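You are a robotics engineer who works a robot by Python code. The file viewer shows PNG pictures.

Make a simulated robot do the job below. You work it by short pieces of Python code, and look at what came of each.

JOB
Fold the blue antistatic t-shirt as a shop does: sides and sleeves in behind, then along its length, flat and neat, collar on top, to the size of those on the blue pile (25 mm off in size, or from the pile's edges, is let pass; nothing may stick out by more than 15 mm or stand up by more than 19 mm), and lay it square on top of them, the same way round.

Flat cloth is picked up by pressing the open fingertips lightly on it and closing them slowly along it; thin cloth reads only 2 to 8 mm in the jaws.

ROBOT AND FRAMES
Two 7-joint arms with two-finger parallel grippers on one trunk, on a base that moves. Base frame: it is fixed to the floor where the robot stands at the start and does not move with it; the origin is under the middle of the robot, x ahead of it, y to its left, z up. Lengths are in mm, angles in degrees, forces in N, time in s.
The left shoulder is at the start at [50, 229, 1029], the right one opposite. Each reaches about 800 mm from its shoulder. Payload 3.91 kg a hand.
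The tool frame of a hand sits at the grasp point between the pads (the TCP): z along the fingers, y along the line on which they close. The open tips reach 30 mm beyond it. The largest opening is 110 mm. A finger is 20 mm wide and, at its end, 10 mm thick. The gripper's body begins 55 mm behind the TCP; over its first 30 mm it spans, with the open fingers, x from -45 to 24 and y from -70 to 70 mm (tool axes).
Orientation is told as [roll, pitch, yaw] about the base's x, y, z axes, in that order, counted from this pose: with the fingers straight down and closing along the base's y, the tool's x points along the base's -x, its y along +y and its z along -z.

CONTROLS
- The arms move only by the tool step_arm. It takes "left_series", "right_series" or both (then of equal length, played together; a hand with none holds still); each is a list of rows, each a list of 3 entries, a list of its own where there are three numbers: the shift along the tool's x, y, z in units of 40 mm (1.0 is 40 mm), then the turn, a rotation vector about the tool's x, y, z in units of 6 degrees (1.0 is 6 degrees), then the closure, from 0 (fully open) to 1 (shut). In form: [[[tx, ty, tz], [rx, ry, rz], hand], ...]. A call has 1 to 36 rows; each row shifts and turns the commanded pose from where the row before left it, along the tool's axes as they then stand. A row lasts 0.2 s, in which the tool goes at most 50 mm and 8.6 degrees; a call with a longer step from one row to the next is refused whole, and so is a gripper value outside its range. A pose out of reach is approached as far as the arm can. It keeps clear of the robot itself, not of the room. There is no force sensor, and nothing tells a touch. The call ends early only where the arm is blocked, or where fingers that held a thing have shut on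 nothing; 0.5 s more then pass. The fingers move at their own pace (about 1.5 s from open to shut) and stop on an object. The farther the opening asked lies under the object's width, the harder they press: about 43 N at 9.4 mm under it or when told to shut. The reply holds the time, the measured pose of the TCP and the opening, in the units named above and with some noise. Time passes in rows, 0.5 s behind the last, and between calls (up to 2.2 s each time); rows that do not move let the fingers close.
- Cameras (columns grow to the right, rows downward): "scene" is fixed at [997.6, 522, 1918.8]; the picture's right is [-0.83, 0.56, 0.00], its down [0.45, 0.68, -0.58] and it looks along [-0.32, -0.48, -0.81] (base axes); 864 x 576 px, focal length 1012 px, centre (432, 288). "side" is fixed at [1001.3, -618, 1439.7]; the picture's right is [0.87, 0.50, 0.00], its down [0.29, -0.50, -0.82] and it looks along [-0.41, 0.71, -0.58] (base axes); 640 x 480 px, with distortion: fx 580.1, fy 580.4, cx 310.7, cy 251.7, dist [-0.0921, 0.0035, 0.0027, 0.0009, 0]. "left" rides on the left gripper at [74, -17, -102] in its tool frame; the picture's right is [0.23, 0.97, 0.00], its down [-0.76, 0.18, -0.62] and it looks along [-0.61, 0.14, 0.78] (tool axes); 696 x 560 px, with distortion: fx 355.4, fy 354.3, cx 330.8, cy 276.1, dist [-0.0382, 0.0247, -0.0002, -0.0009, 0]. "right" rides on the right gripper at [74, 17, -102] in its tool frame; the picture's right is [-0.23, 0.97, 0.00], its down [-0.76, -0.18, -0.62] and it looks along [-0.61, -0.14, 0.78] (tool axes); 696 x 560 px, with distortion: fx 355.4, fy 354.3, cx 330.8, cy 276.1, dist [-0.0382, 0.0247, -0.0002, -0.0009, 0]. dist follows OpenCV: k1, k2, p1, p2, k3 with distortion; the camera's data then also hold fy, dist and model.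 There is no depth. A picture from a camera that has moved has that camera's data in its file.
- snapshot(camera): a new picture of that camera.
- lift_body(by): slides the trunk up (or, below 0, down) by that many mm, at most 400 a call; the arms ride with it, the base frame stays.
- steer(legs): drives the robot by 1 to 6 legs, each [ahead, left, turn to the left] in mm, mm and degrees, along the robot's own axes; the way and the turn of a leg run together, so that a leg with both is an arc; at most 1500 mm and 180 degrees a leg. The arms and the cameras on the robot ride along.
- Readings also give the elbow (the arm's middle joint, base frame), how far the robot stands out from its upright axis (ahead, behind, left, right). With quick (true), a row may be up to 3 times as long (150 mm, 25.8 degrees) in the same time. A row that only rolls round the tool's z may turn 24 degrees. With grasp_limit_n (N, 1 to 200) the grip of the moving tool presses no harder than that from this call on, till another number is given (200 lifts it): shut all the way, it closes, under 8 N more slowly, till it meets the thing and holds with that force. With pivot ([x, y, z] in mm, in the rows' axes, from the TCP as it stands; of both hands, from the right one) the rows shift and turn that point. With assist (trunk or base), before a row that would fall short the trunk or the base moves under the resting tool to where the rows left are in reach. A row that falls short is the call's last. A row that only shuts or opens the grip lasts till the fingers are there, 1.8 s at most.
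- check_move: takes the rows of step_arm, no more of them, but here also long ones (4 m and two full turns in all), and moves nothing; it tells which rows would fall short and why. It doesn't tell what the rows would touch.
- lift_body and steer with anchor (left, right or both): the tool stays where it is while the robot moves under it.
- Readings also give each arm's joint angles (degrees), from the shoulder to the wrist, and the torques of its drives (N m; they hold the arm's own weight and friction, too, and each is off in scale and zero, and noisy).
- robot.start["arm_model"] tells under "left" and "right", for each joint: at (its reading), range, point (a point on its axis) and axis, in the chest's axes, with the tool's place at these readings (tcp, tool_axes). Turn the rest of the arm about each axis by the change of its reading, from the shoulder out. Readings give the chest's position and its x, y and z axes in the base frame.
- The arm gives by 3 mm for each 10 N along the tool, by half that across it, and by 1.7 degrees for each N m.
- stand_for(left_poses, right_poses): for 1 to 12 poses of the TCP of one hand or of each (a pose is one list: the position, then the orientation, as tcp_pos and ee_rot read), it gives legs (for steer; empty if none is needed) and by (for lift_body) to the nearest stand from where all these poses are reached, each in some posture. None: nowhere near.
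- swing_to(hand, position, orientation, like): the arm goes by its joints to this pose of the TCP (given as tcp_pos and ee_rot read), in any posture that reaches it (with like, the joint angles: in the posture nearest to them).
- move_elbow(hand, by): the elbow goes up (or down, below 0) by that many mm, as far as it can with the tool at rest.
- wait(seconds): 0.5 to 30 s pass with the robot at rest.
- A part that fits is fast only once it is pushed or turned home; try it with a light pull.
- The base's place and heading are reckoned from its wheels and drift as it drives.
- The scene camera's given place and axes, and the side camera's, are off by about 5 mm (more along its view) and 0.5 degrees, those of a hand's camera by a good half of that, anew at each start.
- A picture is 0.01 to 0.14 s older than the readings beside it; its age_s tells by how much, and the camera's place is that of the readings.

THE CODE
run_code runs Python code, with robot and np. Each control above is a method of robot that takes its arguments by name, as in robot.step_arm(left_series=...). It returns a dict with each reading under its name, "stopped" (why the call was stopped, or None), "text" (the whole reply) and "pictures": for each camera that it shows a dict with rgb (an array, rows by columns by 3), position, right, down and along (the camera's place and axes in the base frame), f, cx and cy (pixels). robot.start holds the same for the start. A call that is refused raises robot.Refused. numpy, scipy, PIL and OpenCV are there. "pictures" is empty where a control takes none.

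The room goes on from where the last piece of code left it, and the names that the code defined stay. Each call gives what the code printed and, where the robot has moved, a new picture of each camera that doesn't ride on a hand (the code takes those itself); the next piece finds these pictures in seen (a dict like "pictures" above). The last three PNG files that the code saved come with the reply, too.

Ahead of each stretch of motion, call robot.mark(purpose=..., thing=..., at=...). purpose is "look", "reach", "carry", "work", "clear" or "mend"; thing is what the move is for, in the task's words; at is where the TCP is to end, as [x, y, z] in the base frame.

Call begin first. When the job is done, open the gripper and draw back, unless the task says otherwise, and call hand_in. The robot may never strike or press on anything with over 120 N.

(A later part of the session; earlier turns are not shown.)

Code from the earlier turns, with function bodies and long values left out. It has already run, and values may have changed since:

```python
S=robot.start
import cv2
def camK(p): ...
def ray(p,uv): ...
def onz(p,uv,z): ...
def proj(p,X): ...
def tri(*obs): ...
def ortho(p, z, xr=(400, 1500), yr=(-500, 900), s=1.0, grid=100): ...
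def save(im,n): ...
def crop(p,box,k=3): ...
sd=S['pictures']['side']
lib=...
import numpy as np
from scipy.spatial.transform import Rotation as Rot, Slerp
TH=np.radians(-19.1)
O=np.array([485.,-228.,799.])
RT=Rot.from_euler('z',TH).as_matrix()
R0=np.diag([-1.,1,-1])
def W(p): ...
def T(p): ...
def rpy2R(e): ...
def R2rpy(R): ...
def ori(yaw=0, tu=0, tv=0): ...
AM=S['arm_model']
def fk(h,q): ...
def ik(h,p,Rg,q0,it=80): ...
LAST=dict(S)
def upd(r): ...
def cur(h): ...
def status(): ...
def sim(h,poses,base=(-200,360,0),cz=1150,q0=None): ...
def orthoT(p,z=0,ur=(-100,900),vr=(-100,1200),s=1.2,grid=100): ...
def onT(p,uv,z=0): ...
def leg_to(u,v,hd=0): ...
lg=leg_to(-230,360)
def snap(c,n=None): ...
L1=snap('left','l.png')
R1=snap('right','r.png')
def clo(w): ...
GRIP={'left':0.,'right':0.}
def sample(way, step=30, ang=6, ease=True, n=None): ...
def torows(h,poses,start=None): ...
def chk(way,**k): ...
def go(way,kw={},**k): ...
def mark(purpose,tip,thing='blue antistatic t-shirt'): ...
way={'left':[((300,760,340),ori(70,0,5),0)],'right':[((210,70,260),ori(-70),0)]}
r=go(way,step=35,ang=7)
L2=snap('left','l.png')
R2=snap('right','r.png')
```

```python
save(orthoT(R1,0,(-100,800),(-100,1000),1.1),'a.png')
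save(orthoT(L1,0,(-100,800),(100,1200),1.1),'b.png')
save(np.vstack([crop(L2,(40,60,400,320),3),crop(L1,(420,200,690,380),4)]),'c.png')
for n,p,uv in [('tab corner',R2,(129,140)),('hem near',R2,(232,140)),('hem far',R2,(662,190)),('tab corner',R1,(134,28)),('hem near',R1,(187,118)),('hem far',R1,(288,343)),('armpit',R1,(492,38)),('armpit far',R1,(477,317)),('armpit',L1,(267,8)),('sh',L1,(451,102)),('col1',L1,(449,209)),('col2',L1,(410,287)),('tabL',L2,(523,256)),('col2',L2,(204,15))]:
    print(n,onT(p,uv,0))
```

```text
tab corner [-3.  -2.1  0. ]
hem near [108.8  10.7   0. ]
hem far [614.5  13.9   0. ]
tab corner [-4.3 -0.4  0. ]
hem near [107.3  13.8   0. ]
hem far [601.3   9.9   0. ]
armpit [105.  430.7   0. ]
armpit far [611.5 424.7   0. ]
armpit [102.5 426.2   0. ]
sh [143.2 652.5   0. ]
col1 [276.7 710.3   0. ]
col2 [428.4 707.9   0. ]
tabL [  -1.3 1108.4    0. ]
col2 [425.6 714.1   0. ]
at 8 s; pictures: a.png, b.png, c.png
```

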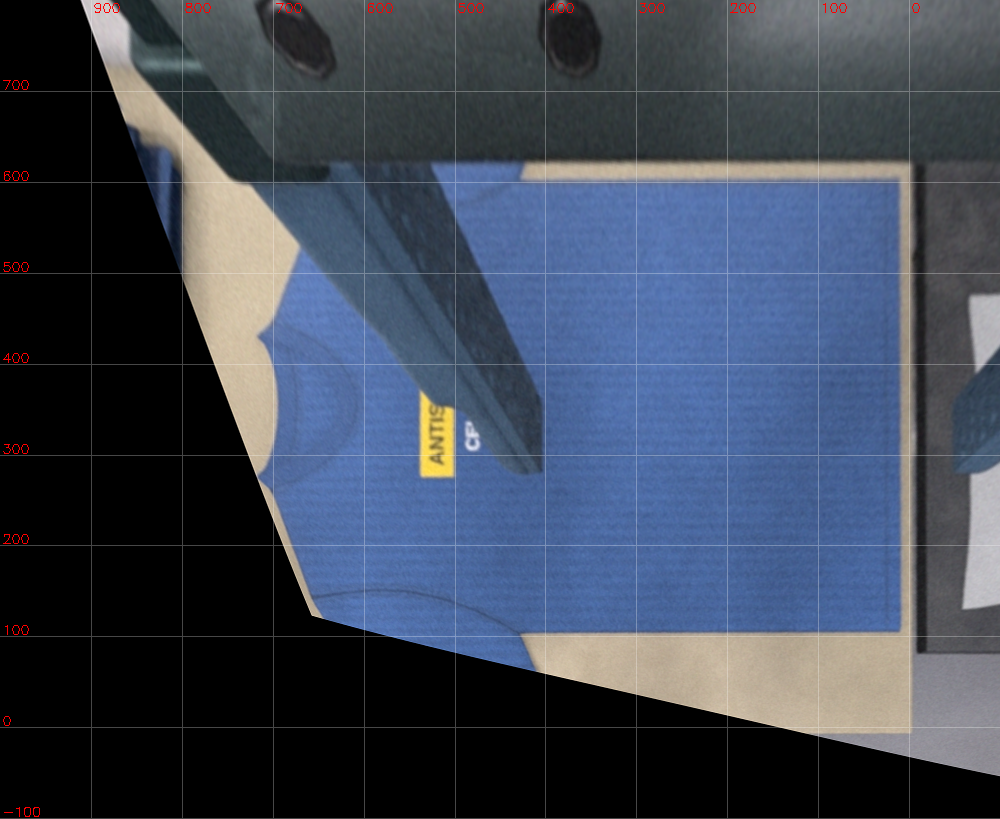

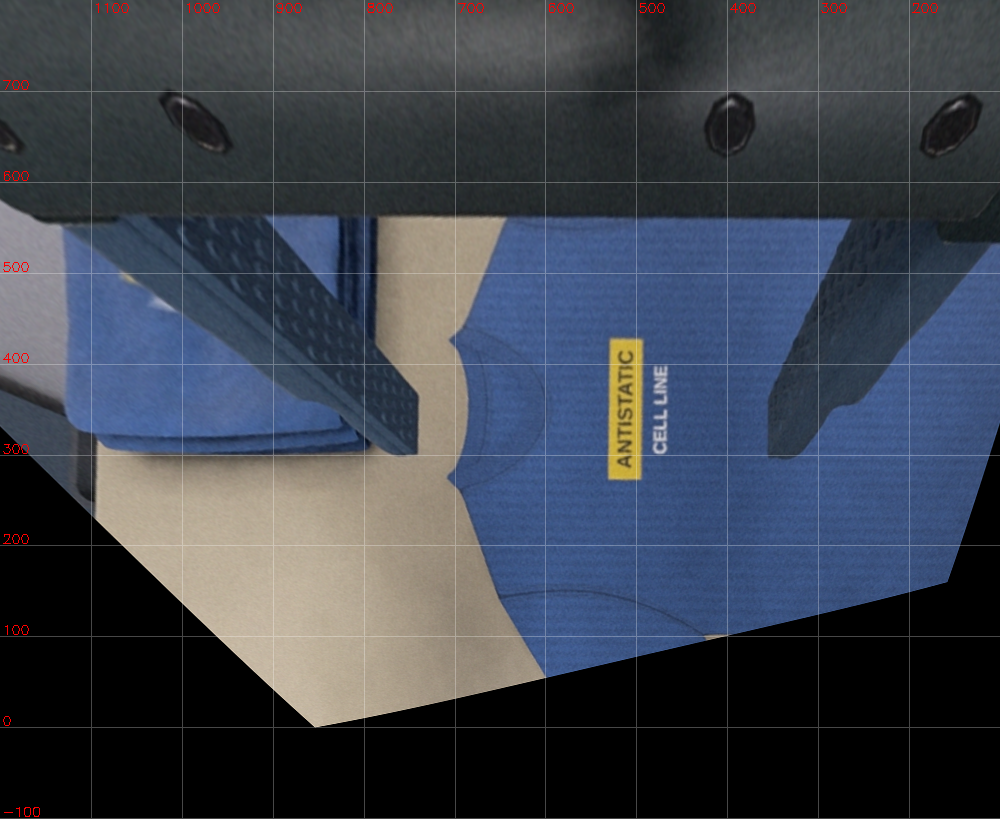

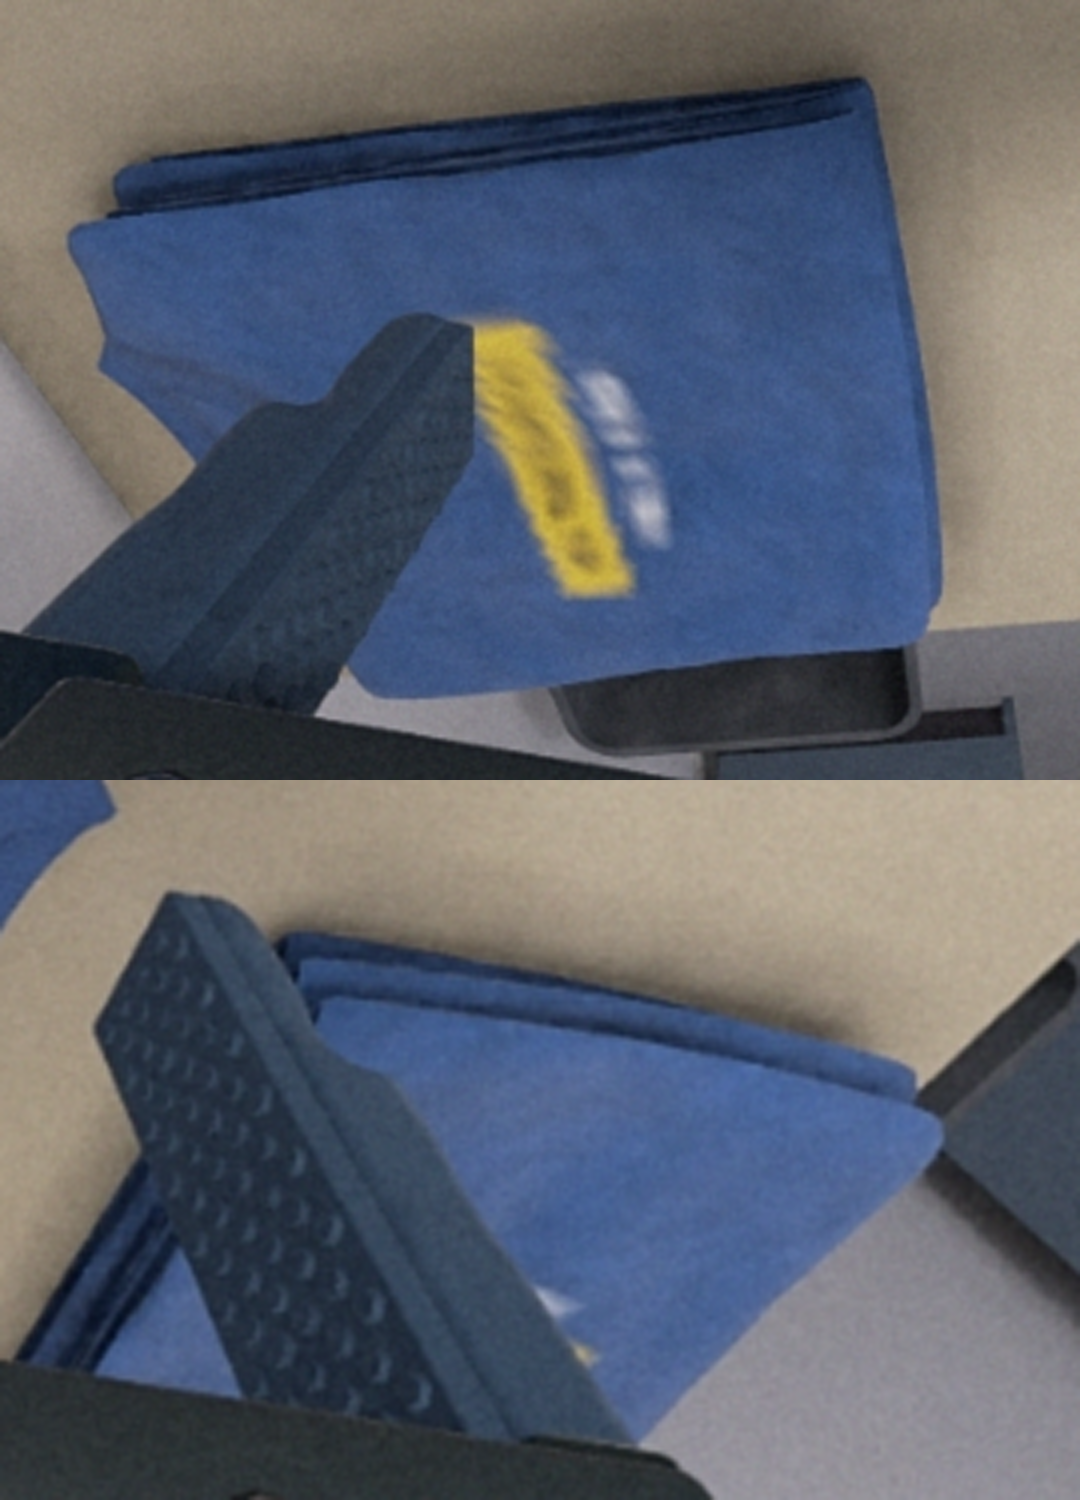

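```python
def triT(*o):
    X,e=tri(*o); return T(X).round(1),e
print('near left',triT((L2,(349,272)),(L1,(655,289))))
print('near right',triT((L2,(327,96)),(L1,(500,254))))
print('near right',triT((L2,(327,96)),(L1,(500,254)),(sd,(606,236))))
for z in (40,50,60):
    print(z,[onT(L2,uv,z).tolist() for uv in [(63,138),(327,96),(349,272),(165,292),(73,182)]])
a=orthoT(L2,55,(250,700),(750,1150),0.7); b=orthoT(L1,55,(250,700),(750,1150),0.7)
save(np.hstack([a,b]),'a.png')
```

```text
near left (array([ 303.8, 1049. ,   58. ]), [3.7, 3.7])
near right (array([306.5, 795.2,  43.1]), [3.3, 3.3])
near right (array([307.4, 795. ,  47.5]), [3.4, 4.8, 4.7])
40 [[625.2, 806.2, 40.0], [304.5, 798.8, 40.0], [302.3, 1070.2, 40.0], [619.6, 1076.6, 40.0], [649.0, 862.1, 40.0]]
50 [[617.3, 803.1, 50.0], [304.2, 795.8, 50.0], [302.1, 1060.9, 50.0], [611.8, 1067.1, 50.0], [640.6, 857.7, 50.0]]
60 [[609.4, 800.0, 60.0], [303.9, 792.9, 60.0], [301.8, 1051.6, 60.0], [604.1, 1057.6, 60.0], [632.2, 853.2, 60.0]]
at 8 s; pictures: a.png
```

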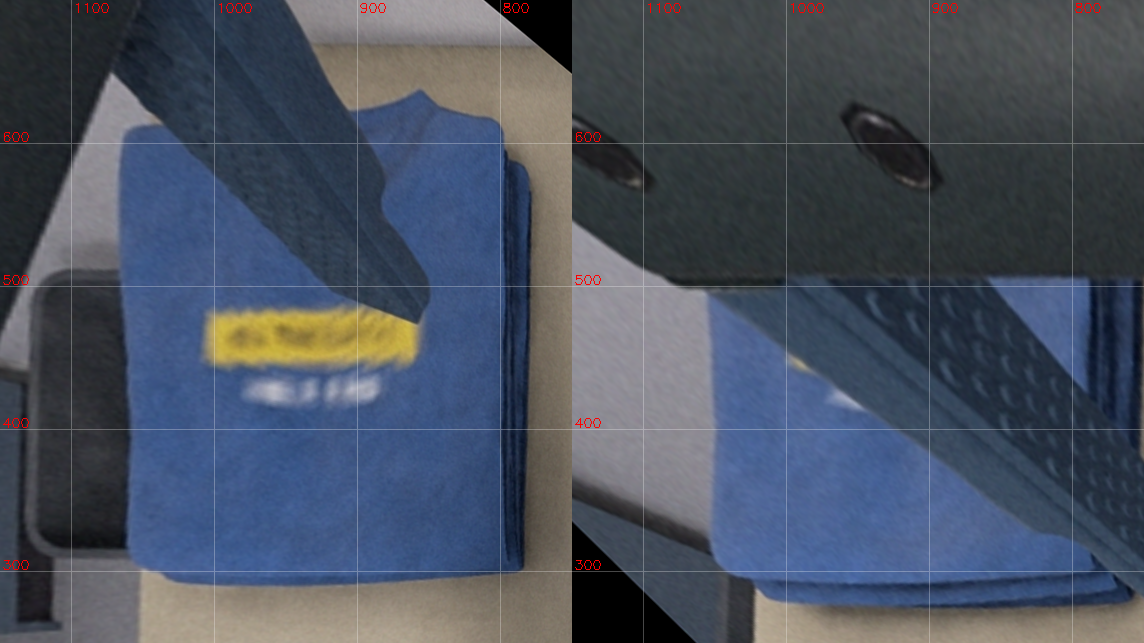

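```python
def both(seq,vl=660,vr=28,yl=90,yr=-90):
    return {'left':[((u,vl,z),ori(yl,t),clo(w)) for u,z,t,w in seq],'right':[((u,vr,z),ori(yr,t),clo(w)) for u,z,t,w in seq]}
for a,t in [(110,25),(80,25),(60,20),(60,30)]:
    seq=[(220,80,0,48),(220,0,0,48),(a+280,270,15,0),(a+50,35,t,0),(a,12,t,0)]
    print(a,t); chk(both(seq),step=60,ang=12,ease=False)
w=both([(220,80,0,48),(220,0,0,48),(300,140,8,0),(370,270,15,0),(250,150,20,0),(140,35,25,0),(90,12,25,0)])
for h in w: sim(h,[(p,R) for p,R,c in w[h]],base=(-233,354,0))
```

```text
110 25
18 rows: every row is in reach
80 25
18 rows: every row is in reach
60 20
18 rows: every row is in reach
60 30
18 rows: left hand would fall short: row 18 (row 18: joint 4 at its end (1 is at the shoulder); short by 39.0 mm and 0.0 degrees; the last pose is in reach with the trunk moved by 50.0 mm; with assist the robot looks for a place from which the rows are in reach)
right hand would fall short: row 18 (row 18: joint 4 at its end (1 is at the shoulder); short by 16.0 mm and 0.0 degrees; the last pose is in reach with the trunk moved by 50.0 mm; with assist the robot looks for a place from which the rows are in reach)
left [220 660  80] [ 109.   57. -124.  102.  -83.   70.  -48.] 0.1 0.0 elbow [ -5. 833. 400.]
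left [220 660   0] [  99.   53. -127.   98.  -88.   60.  -47.] 0.1 0.0 elbow [ 16. 821. 371.]
left [300 660 140] [ 112.   50. -121.   90.  -81.   70.  -54.] 0.0 0.0 elbow [ 17. 810. 421.]
left [370 660 270] [ 119.   41. -115.   71.  -75.   79.  -64.] 0.0 0.0 elbow [ 35. 774. 462.]
left [250 660 150] [ 120.   64. -125.  114.  -97.   65.  -40.] 0.2 0.0 elbow [-47. 855. 416.]
left [140 660  35] [ 106.   79. -136.  135. -136.   57.  -19.] 0.0 0.0 elbow [-111.  885.  357.]
left [ 90 660  12] [  99.   86. -138.  141. -148.   57.  -15.] 0.2 0.0 elbow [-144.  891.  342.]
right [220  28  80] [ 115.   56. -133.  101.  -80.   66.  -52.] 0.1 0.0 elbow [ -11. -125.  417.]
right [220  28   0] [ 104.   53. -135.   97.  -84.   56.  -51.] 0.2 0.0 elbow [  13. -113.  387.]
right [300  28 140] [ 118.   50. -130.   89.  -76.   66.  -58.] 0.0 0.0 elbow [  10. -101.  440.]
right [370  28 270] [ 124.   41. -125.   70.  -68.   75.  -68.] 0.0 0.0 elbow [ 27. -65. 480.]
right [250  28 150] [ 128.   64. -136.  113.  -94.   60.  -43.] 0.3 0.0 elbow [ -58. -147.  432.]
right [140  28  35] [ 113.   83. -143.  134. -134.   54.  -24.] 0.0 0.0 elbow [-131. -181.  356.]
right [90 28 12] [ 107.   91. -144.  140. -145.   55.  -23.] 0.2 0.0 elbow [-174. -185.  337.]
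at 8 s; pictures: scene, side
```

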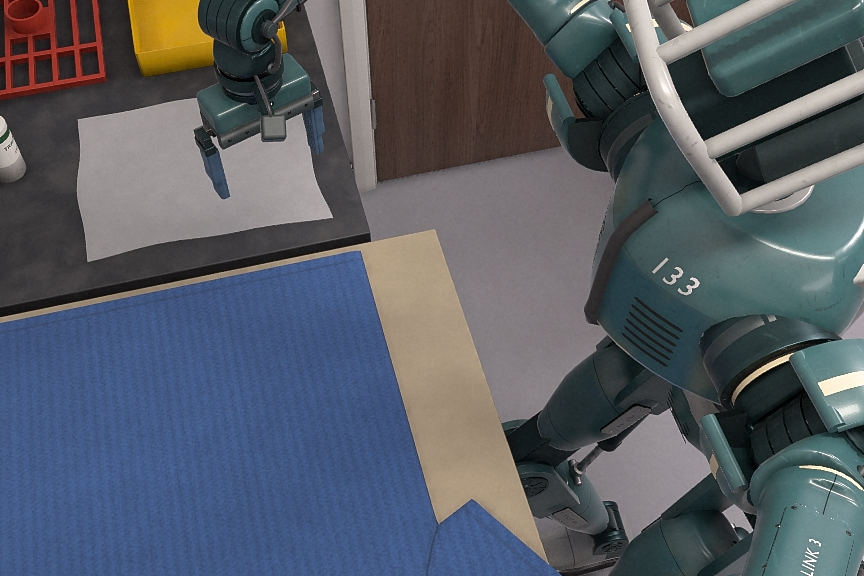

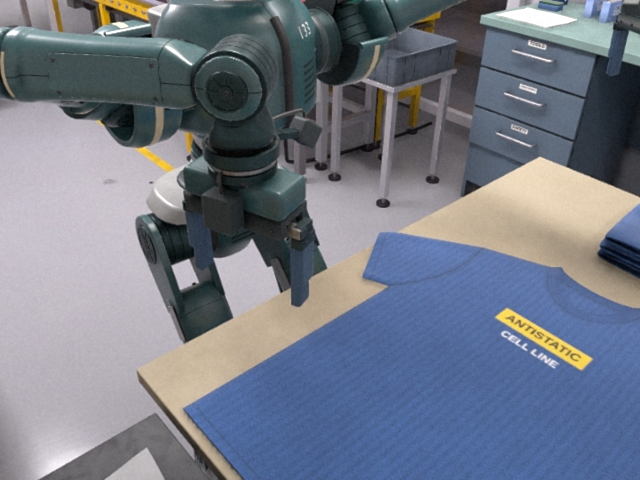

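```python
mark('reach',(220,660,0))
r=go({'left':[((225,668,120),ori(88),clo(52)),((220,660,35),ori(90),clo(50))],'right':[((218,34,100),ori(-88),clo(52)),((220,30,35),ori(-90),clo(50))]},step=35,ang=7)
L3=snap('left','l.png'); R3=snap('right','r.png')
save(np.hstack([orthoT(L3,2,(50,400),(560,800),0.5,50),orthoT(R3,2,(50,400),(-100,140),0.5,50)]),'a.png')
```

```text
left tip [220.2 659.2  33.7] z [-0. -0. -1.] -x [ 0.  1. -0.] w 51.4 q [101.9, 55.6, -123.8, 100.4, -87.3, 65.3, -47.7] tq [12.87, -1.43, 5.68, -1.76, -0.08, -0.05, 0.22] elb [  6. 829. 378.]
right tip [220.3  30.5  35.7] z [ 0. -0. -1.] -x [ 0. -1.  0.] w 51.7 q [102.7, 57.0, -124.6, 99.3, -86.7, 65.5, -51.0] tq [8.31, -0.39, 8.67, -1.13, 0.04, -0.18, -0.05] elb [  -4. -126.  379.]
chest [-233.   354.2  350.3] base [382.9, 182.3, -19.3] t 10.6 stopped None
at 11 s; pictures: scene, side, l.png, r.png, a.png
```

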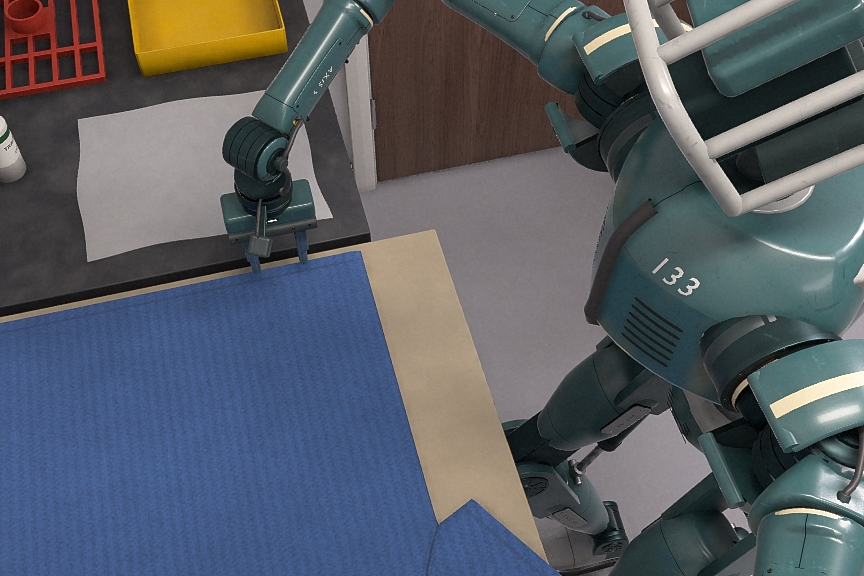

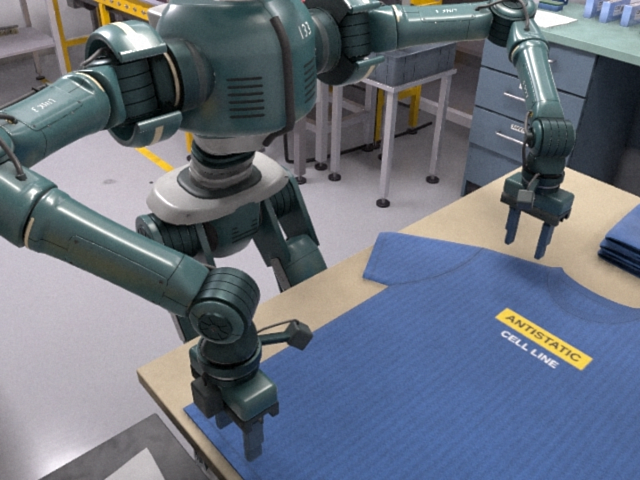

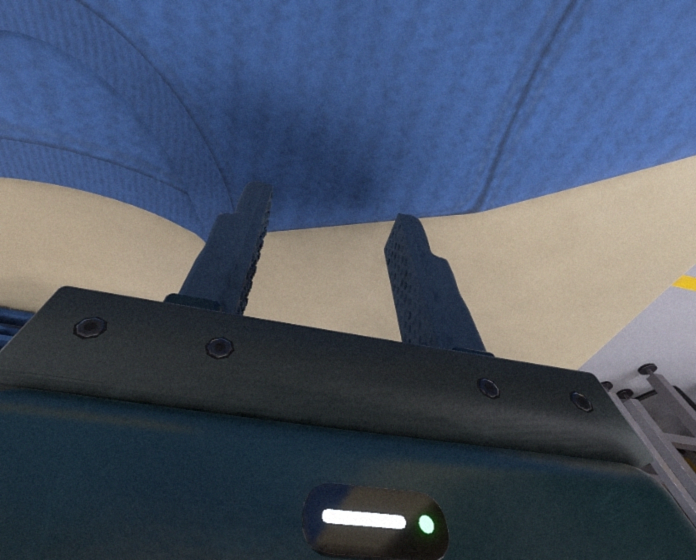

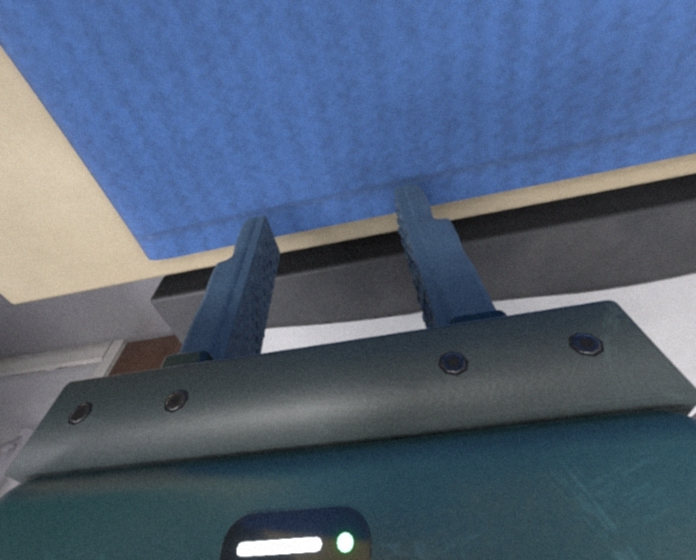

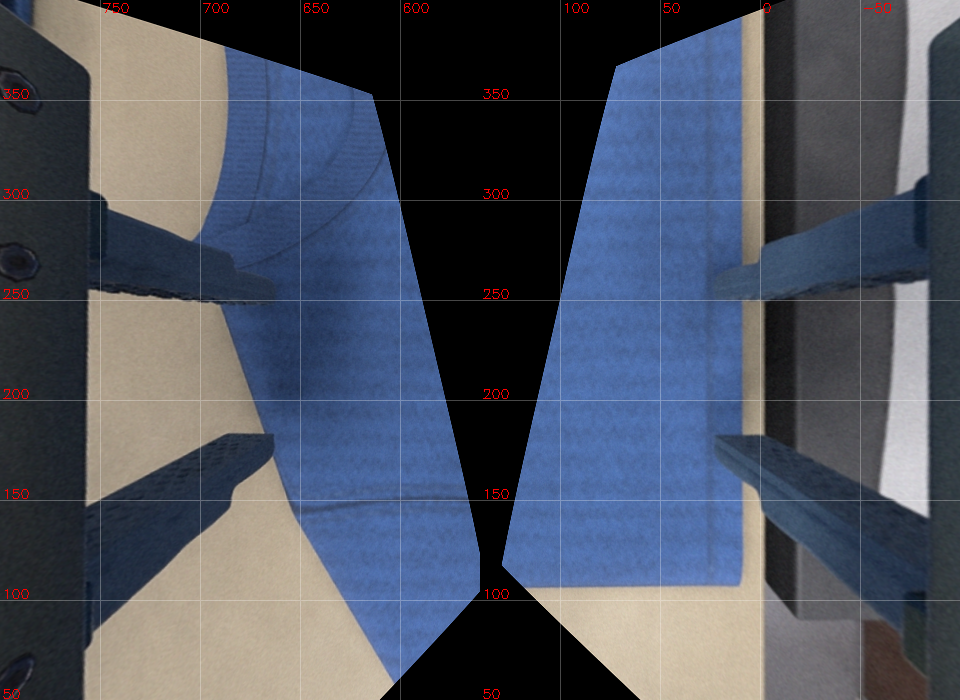

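```python
print('hem',triT((R1,(187,118)),(R2,(232,140)),(R3,(149,260))))
print('tab',triT((R1,(134,28)),(R2,(129,140)),(R3,(12,304))))
print('nb',triT((R1,(160,104)),(R2,(217,165)),(R3,(152,298))))
print('sh',triT((L1,(451,102)),(L3,(479,212))))
# fingertip check
for h,p in(('left',L3),('right',R3)):
    t,R=cur(h); w=LAST[h+'_grip_width']
    print(h,[proj(p,W(t+R@np.array([x,s*w/2,0])))[0].round().tolist() for s in(-1,1) for x in(10,-10)])
save(np.vstack([crop(L3,(200,150,500,280),3),crop(R3,(200,150,500,280),3)]),'a.png')
```

```text
hem (array([107.9,  12. ,   1.7]), [2.5, 1.4, 1.8])
tab (array([-4.3, -3. , -2.4]), [1.4, 0.0, 1.4])
nb (array([ 84.9, -22.7,  -9.9]), [3.9, 2.9, 2.7])
sh (array([142.9, 652.4,   2.5]), [0.7, 0.7])
left [[272.0, 188.0], [266.0, 230.0], [395.0, 214.0], [381.0, 253.0]]
right [[266.0, 212.0], [281.0, 251.0], [390.0, 186.0], [395.0, 229.0]]
at 11 s; pictures: a.png
```

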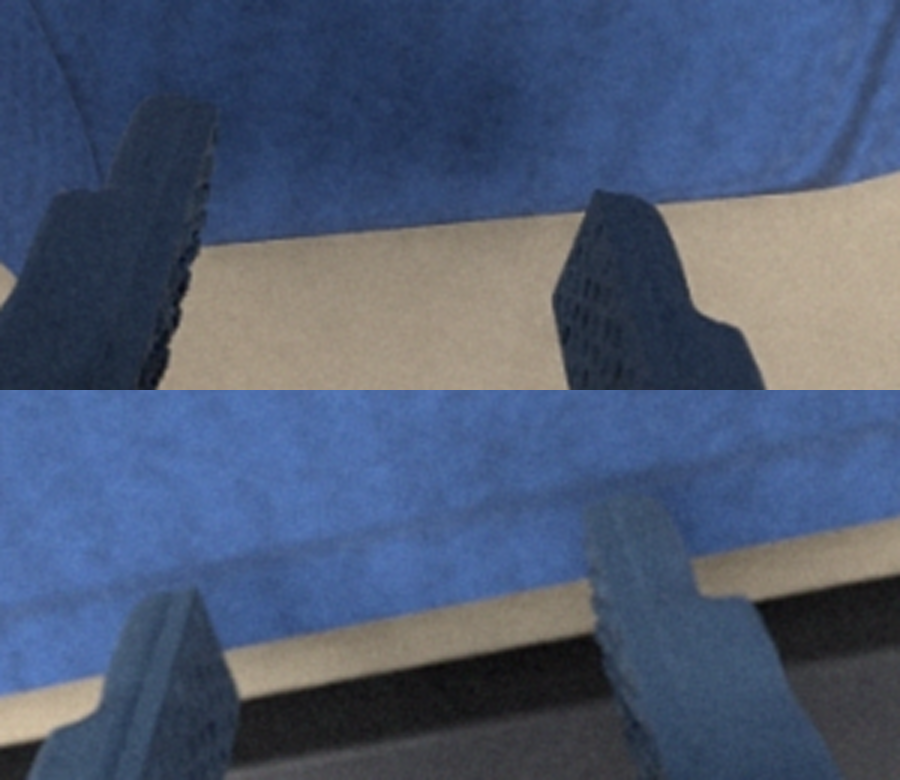

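```python
r=go({'left':[((221,659,-2),ori(90),clo(50))],'right':[((221,28,-2),ori(-90),clo(50))]},step=10)
L4=snap('left'); R4=snap('right'); save(np.hstack([L4['rgb'],R4['rgb']]),'a.png')
```

```text
left tip [220.8 659.1  -1.2] z [ 0. -0. -1.] -x [ 0.  1. -0.] w 50.7 q [97.0, 53.9, -124.4, 97.9, -89.6, 60.7, -47.2] tq [12.87, -1.98, 5.42, -1.75, 0.09, 0.06, 0.17] elb [ 14. 823. 364.]
right tip [222.5  28.4   4. ] z [ 0.01 -0.   -1.  ] -x [-0. -1.  0.] w 48.9 q [96.1, 56.2, -122.1, 96.4, -89.7, 62.7, -50.8] tq [5.2, 0.1, 4.38, -0.17, -0.01, -0.39, 0.03] elb [   2. -124.  360.]
chest [-234.   354.9  350.9] base [382.9, 182.3, -19.3] t 13.5 stopped None
at 13 s; pictures: scene, side, a.png
```

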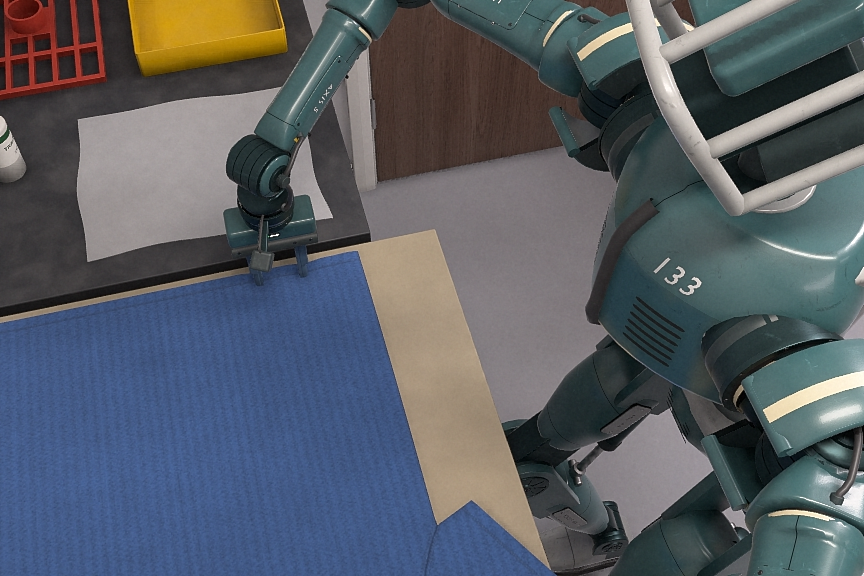

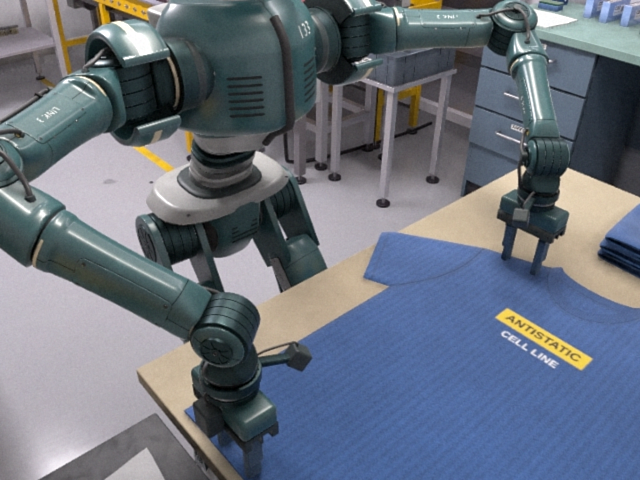

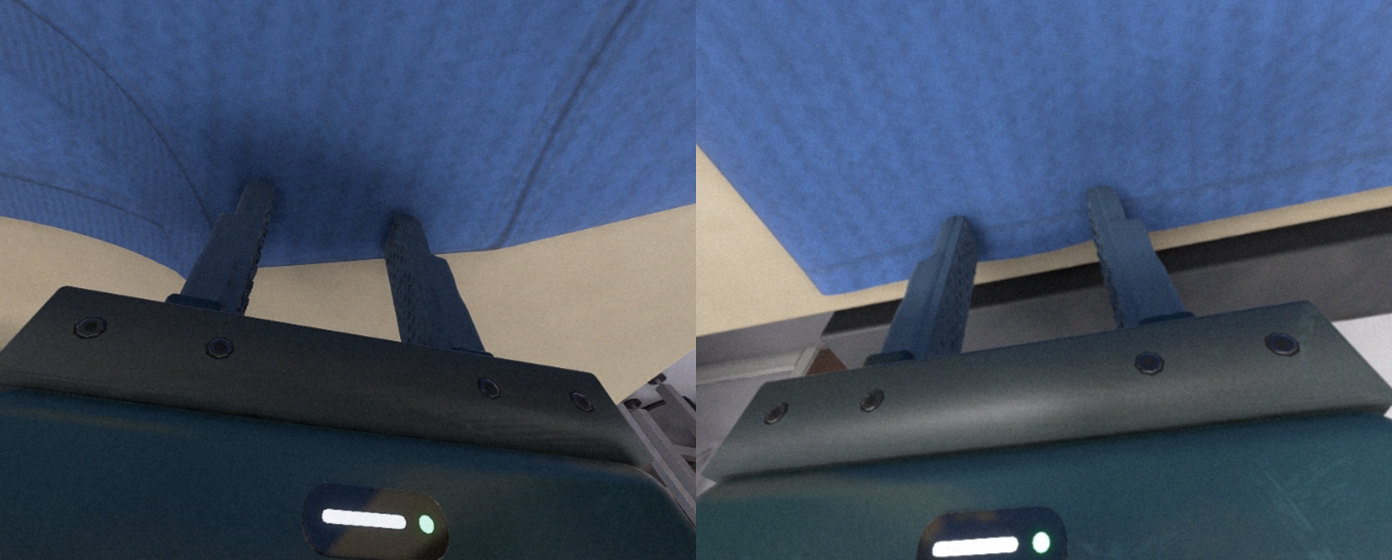

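```python
c=GRIP['left']
r=upd(robot.step_arm(left_series=[[[0,0,4/40],[0,0,0],c]])); status()
```

```text
left tip [221.3 659.   -2.3] z [ 0. -0. -1.] -x [ 0.  1. -0.] w 50.8 q [96.8, 53.7, -124.3, 97.5, -89.5, 60.7, -47.5] tq [10.21, -1.94, 4.36, -1.89, -0.11, -0.46, 0.22] elb [ 16. 822. 363.]
right tip [222.4  28.3   4.1] z [ 0.01 -0.   -1.  ] -x [-0. -1.  0.] w 48.9 q [96.1, 56.2, -122.1, 96.4, -89.7, 62.6, -50.8] tq [4.86, -0.27, 4.22, -0.38, 0.02, -0.28, 0.03] elb [   2. -124.  360.]
chest [-234.4  354.6  351. ] base [382.9, 182.3, -19.3] t 13.9 stopped None
at 14 s; pictures: scene, side
```

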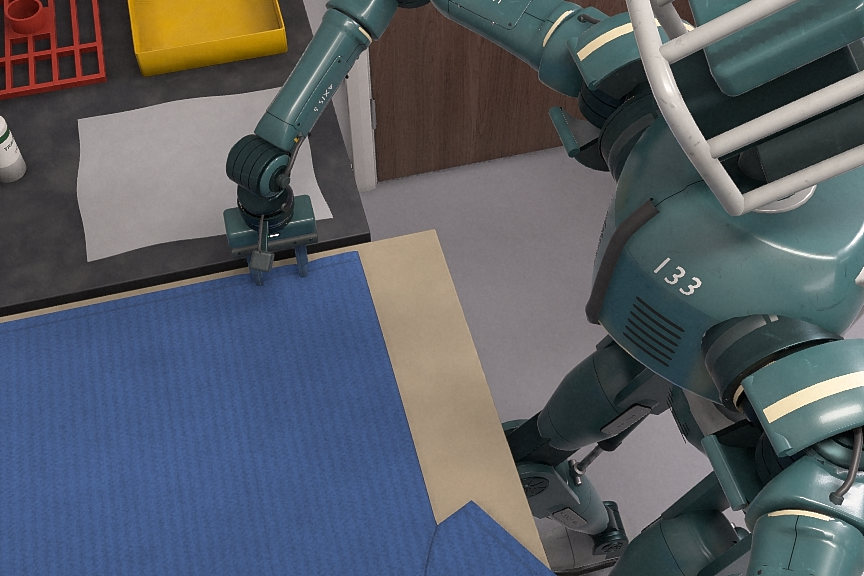

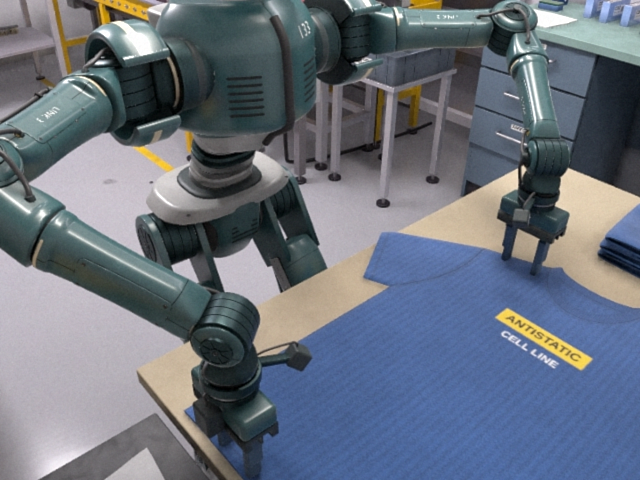

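```python
def grip(ws,hs=('left','right'),**kw):
    rows=[[[0,0,0],[0,0,0],clo(w)] for w in ws]
    r=upd(robot.step_arm(**{h+'_series':rows for h in hs},**kw))
    for h in hs: GRIP[h]=clo(ws[-1])
    if r['stopped']: print('STOPPED',r['text'])
    status(); return r
def hands(n='a.png'):
    a=snap('left'); b=snap('right'); save(np.hstack([a['rgb'],b['rgb']]),n); return a,b
r=grip([44,38,32,26,20,14,7,0,0])
L5,R5=hands()
```

```text
left tip [221.6 658.1  -2. ] z [ 0.  0. -1.] -x [-0.  1. -0.] w 3.8 q [96.7, 53.6, -124.2, 97.6, -89.8, 60.9, -46.9] tq [10.05, -1.11, 3.59, -1.58, -0.01, 0.08, 0.25] elb [ 16. 822. 363.]
right tip [223.2  28.7   3.9] z [ 0.01  0.   -1.  ] -x [ 0. -1.  0.] w 4.7 q [96.0, 56.3, -121.9, 96.5, -89.9, 62.4, -51.0] tq [5.13, 0.67, 3.69, -0.8, -0.36, 0.09, -0.03] elb [   2. -124.  360.]
chest [-234.3  354.8  350.9] base [382.9, 182.3, -19.3] t 26.7 stopped None
at 27 s; pictures: scene, side, a.png
```

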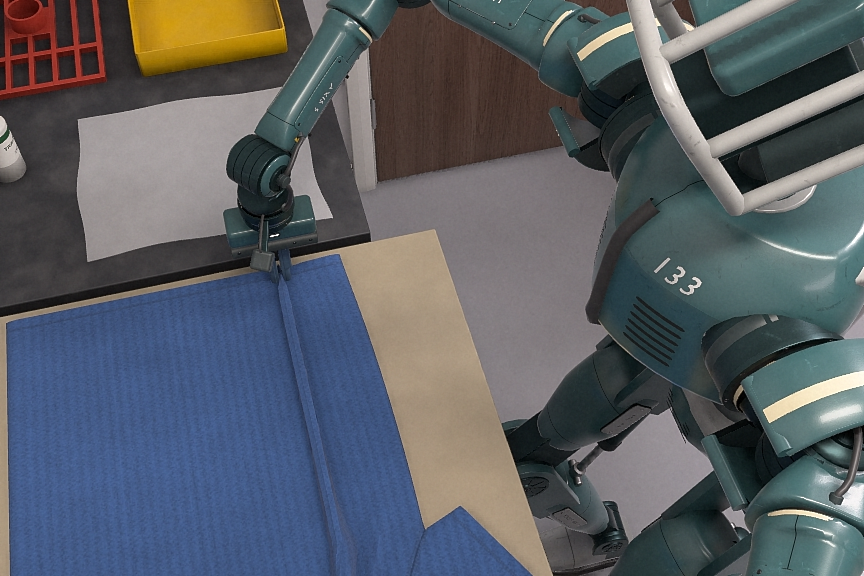

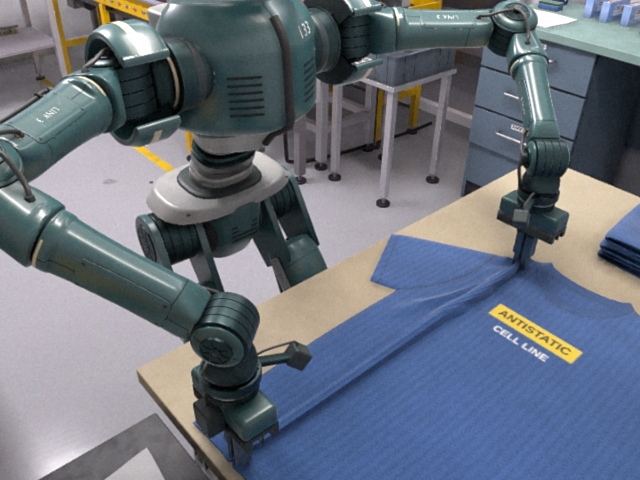

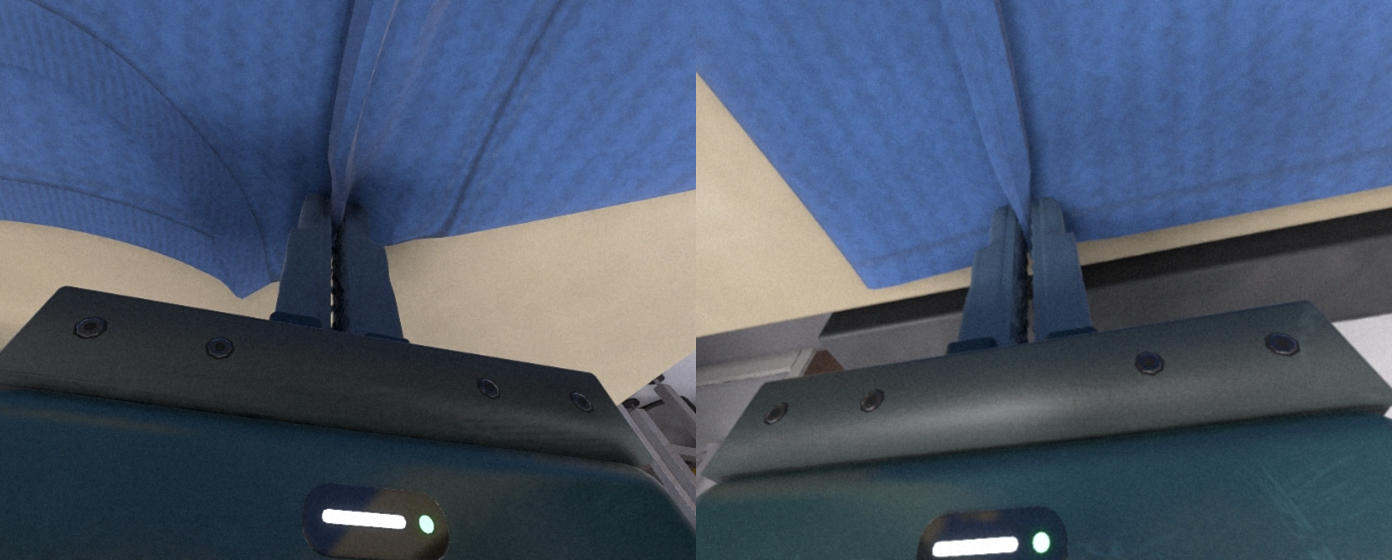

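```python
DZ={'left':-2.,'right':4.}
def both(seq,vl,vr,yl=90,yr=-90,dul=0,dur=0):
    return {'left':[((u+dul,vl,z+DZ['left']),ori(yl,t),clo(w)) for u,z,t,w in seq],'right':[((u+dur,vr,z+DZ['right']),ori(yr,t),clo(w)) for u,z,t,w in seq]}
mark('work',(370,660,255))
r=go(both([(228,40,0,0),(290,150,6,0),(370,255,12,0)],660,27),step=18)
L6,R6=hands()
```

```text
left tip [369.7 660.2 249. ] z [ 0.21  0.   -0.98] -x [0.   1.   0.01] w 3.8 q [115.2, 40.7, -112.3, 69.2, -75.9, 81.2, -64.7] tq [15.96, -2.28, 5.38, -3.91, -0.41, -0.16, 0.23] elb [ 46. 770. 448.]
right tip [369.3  25.1 250.9] z [ 0.2  -0.   -0.98] -x [ 0. -1.  0.] w 4.5 q [113.0, 42.0, -108.5, 66.5, -77.9, 83.8, -67.8] tq [11.26, -0.74, 8.33, -2.28, -0.48, -0.19, 0.05] elb [ 42. -69. 438.]
chest [-232.9  354.2  349.3] base [382.9, 182.3, -19.3] t 31.5 stopped None
at 32 s; pictures: scene, side, a.png
```

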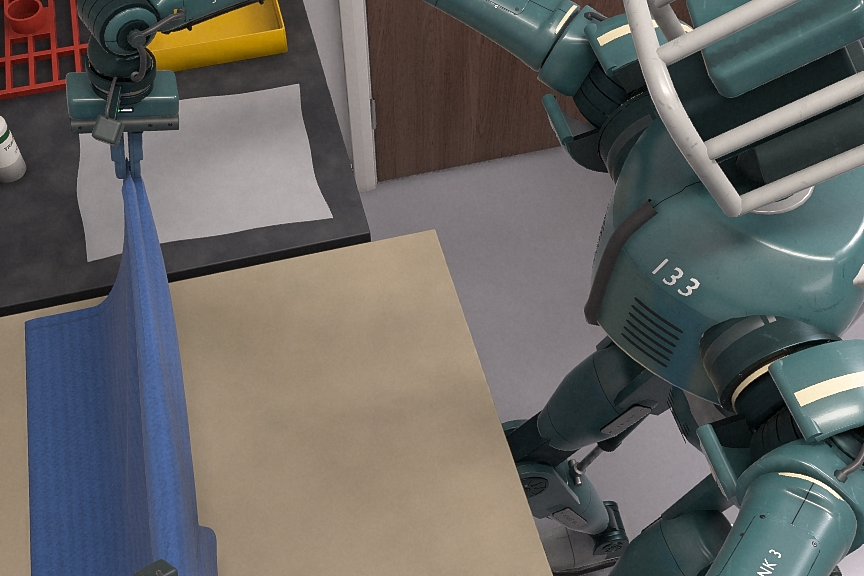

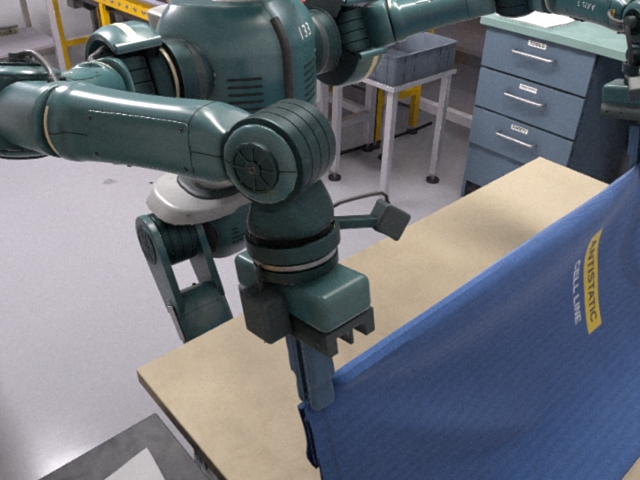

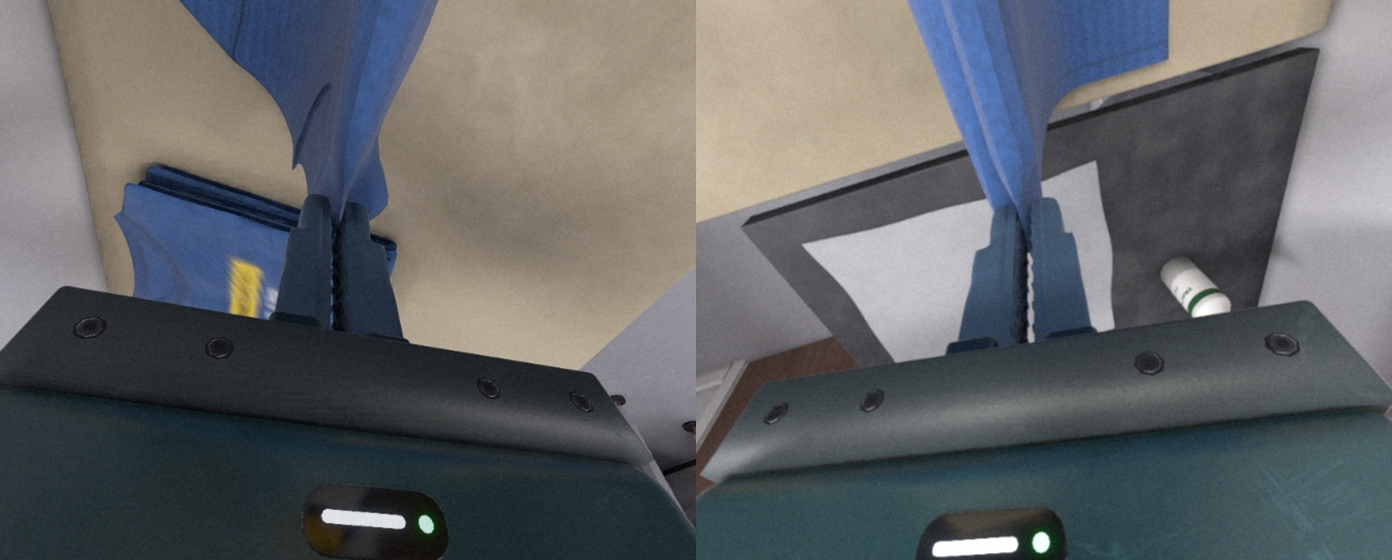

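```python
mark('work',(95,660,10))
w=both([(340,225,14,0),(150,42,24,0),(115,17,25,0),(95,11,25,0)],660,25)
chk(w,step=14)
r=go(w,step=14)
L7,R7=hands()
```

```text
29 rows: every row is in reach
left tip [ 94.4 658.4   9.3] z [ 0.42 -0.01 -0.91] -x [-0.    1.   -0.01] w 3.8 q [90.5, 85.8, -128.4, 140.7, -146.8, 57.1, -16.1] tq [6.03, 0.08, 3.91, 1.3, -0.43, 0.08, 0.16] elb [-143.  890.  335.]
right tip [95.2 27.1 15.3] z [ 0.42  0.01 -0.91] -x [ 0.   -1.   -0.01] w 4.5 q [92.1, 91.1, -127.3, 139.4, -142.5, 54.9, -24.5] tq [2.99, 0.12, 6.31, 2.34, -0.31, 0.0, -0.06] elb [-174. -185.  336.]
chest [-232.9  354.2  347.3] base [382.9, 182.3, -19.3] t 38.4 stopped None
at 38 s; pictures: scene, side, a.png
```

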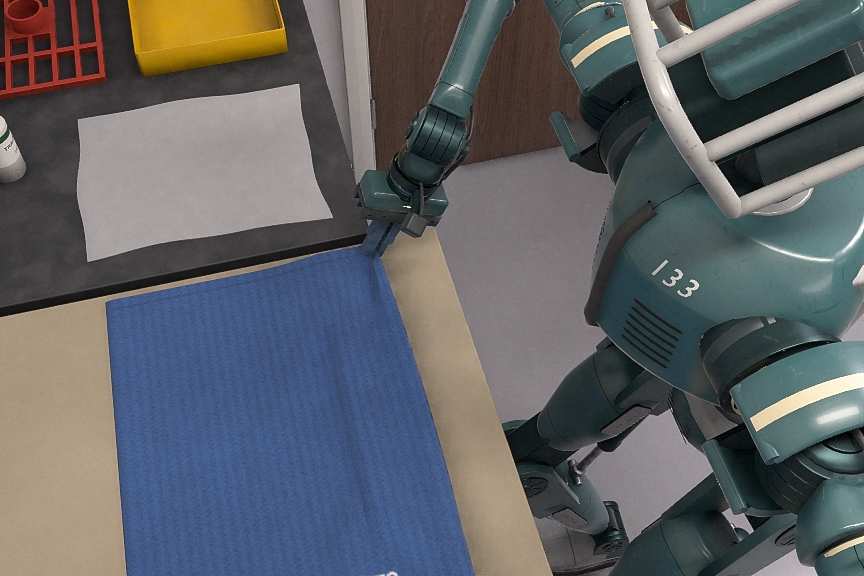

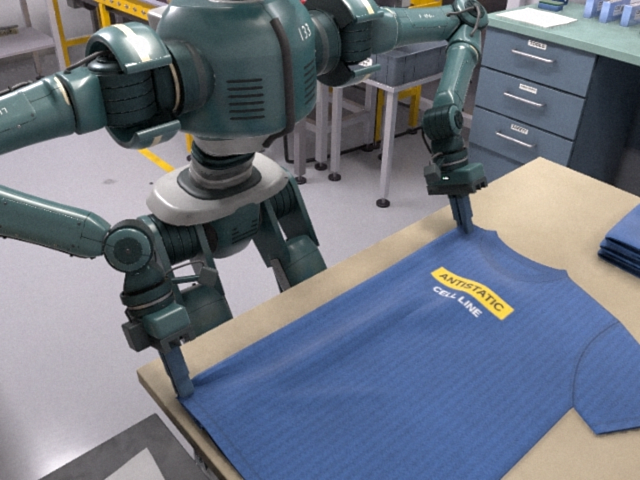

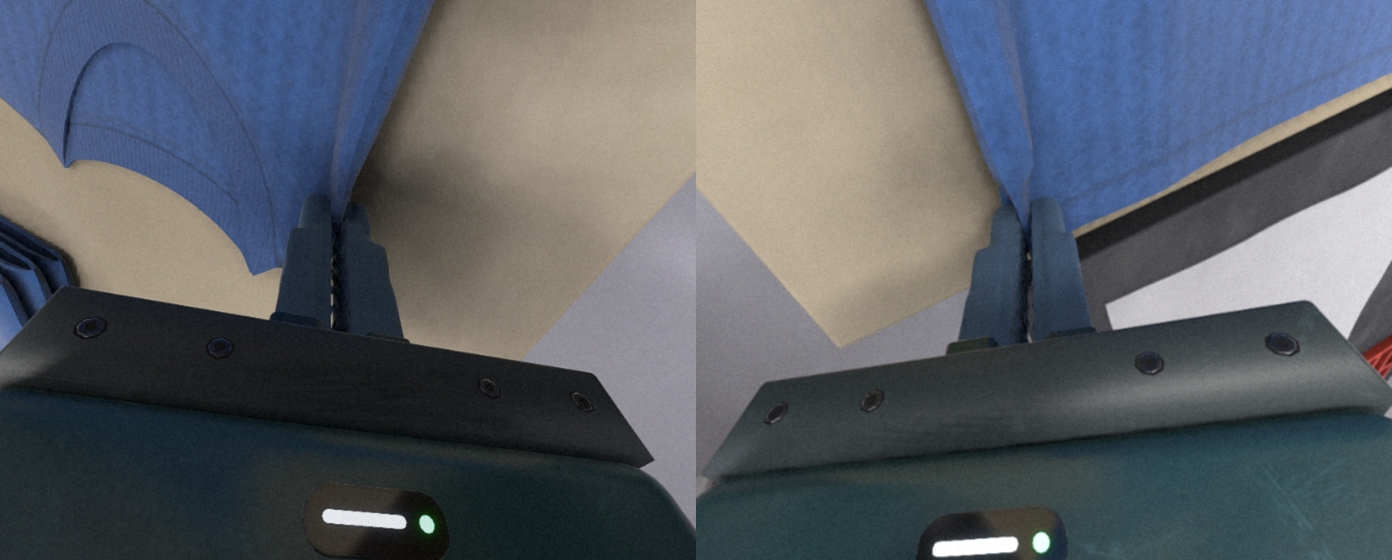

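```python
def fixed(n='a.png',z=3,ur=(-50,720),vr=(-50,820),s=1.2):
    a=snap('scene'); b=snap('side')
    save(np.hstack([orthoT(a,z,ur,(vr[0],560),s),orthoT(b,z,ur,vr,s)]),n); return a,b
SC,SD=fixed()
def enh(im,lo=2,hi=98,mask=None):
    g=cv2.GaussianBlur(im.astype(np.float32).mean(2),(0,0),1.2)
    m=(im[...,2].astype(int)-im[...,0]>40)
    a,b=np.percentile(g[m],[lo,hi]); return np.clip((g-a)/(b-a)*255,0,255).astype(np.uint8)
save(crop(SD,(380,200,640,400),4),'b.png')
save(np.hstack([crop(enh(SC['rgb']),(80,220,500,576),2)[:640],crop(enh(SD['rgb']),(160,160,640,480),2)]),'c.png')
```

```text
at 38 s; pictures: a.png, b.png, c.png
```

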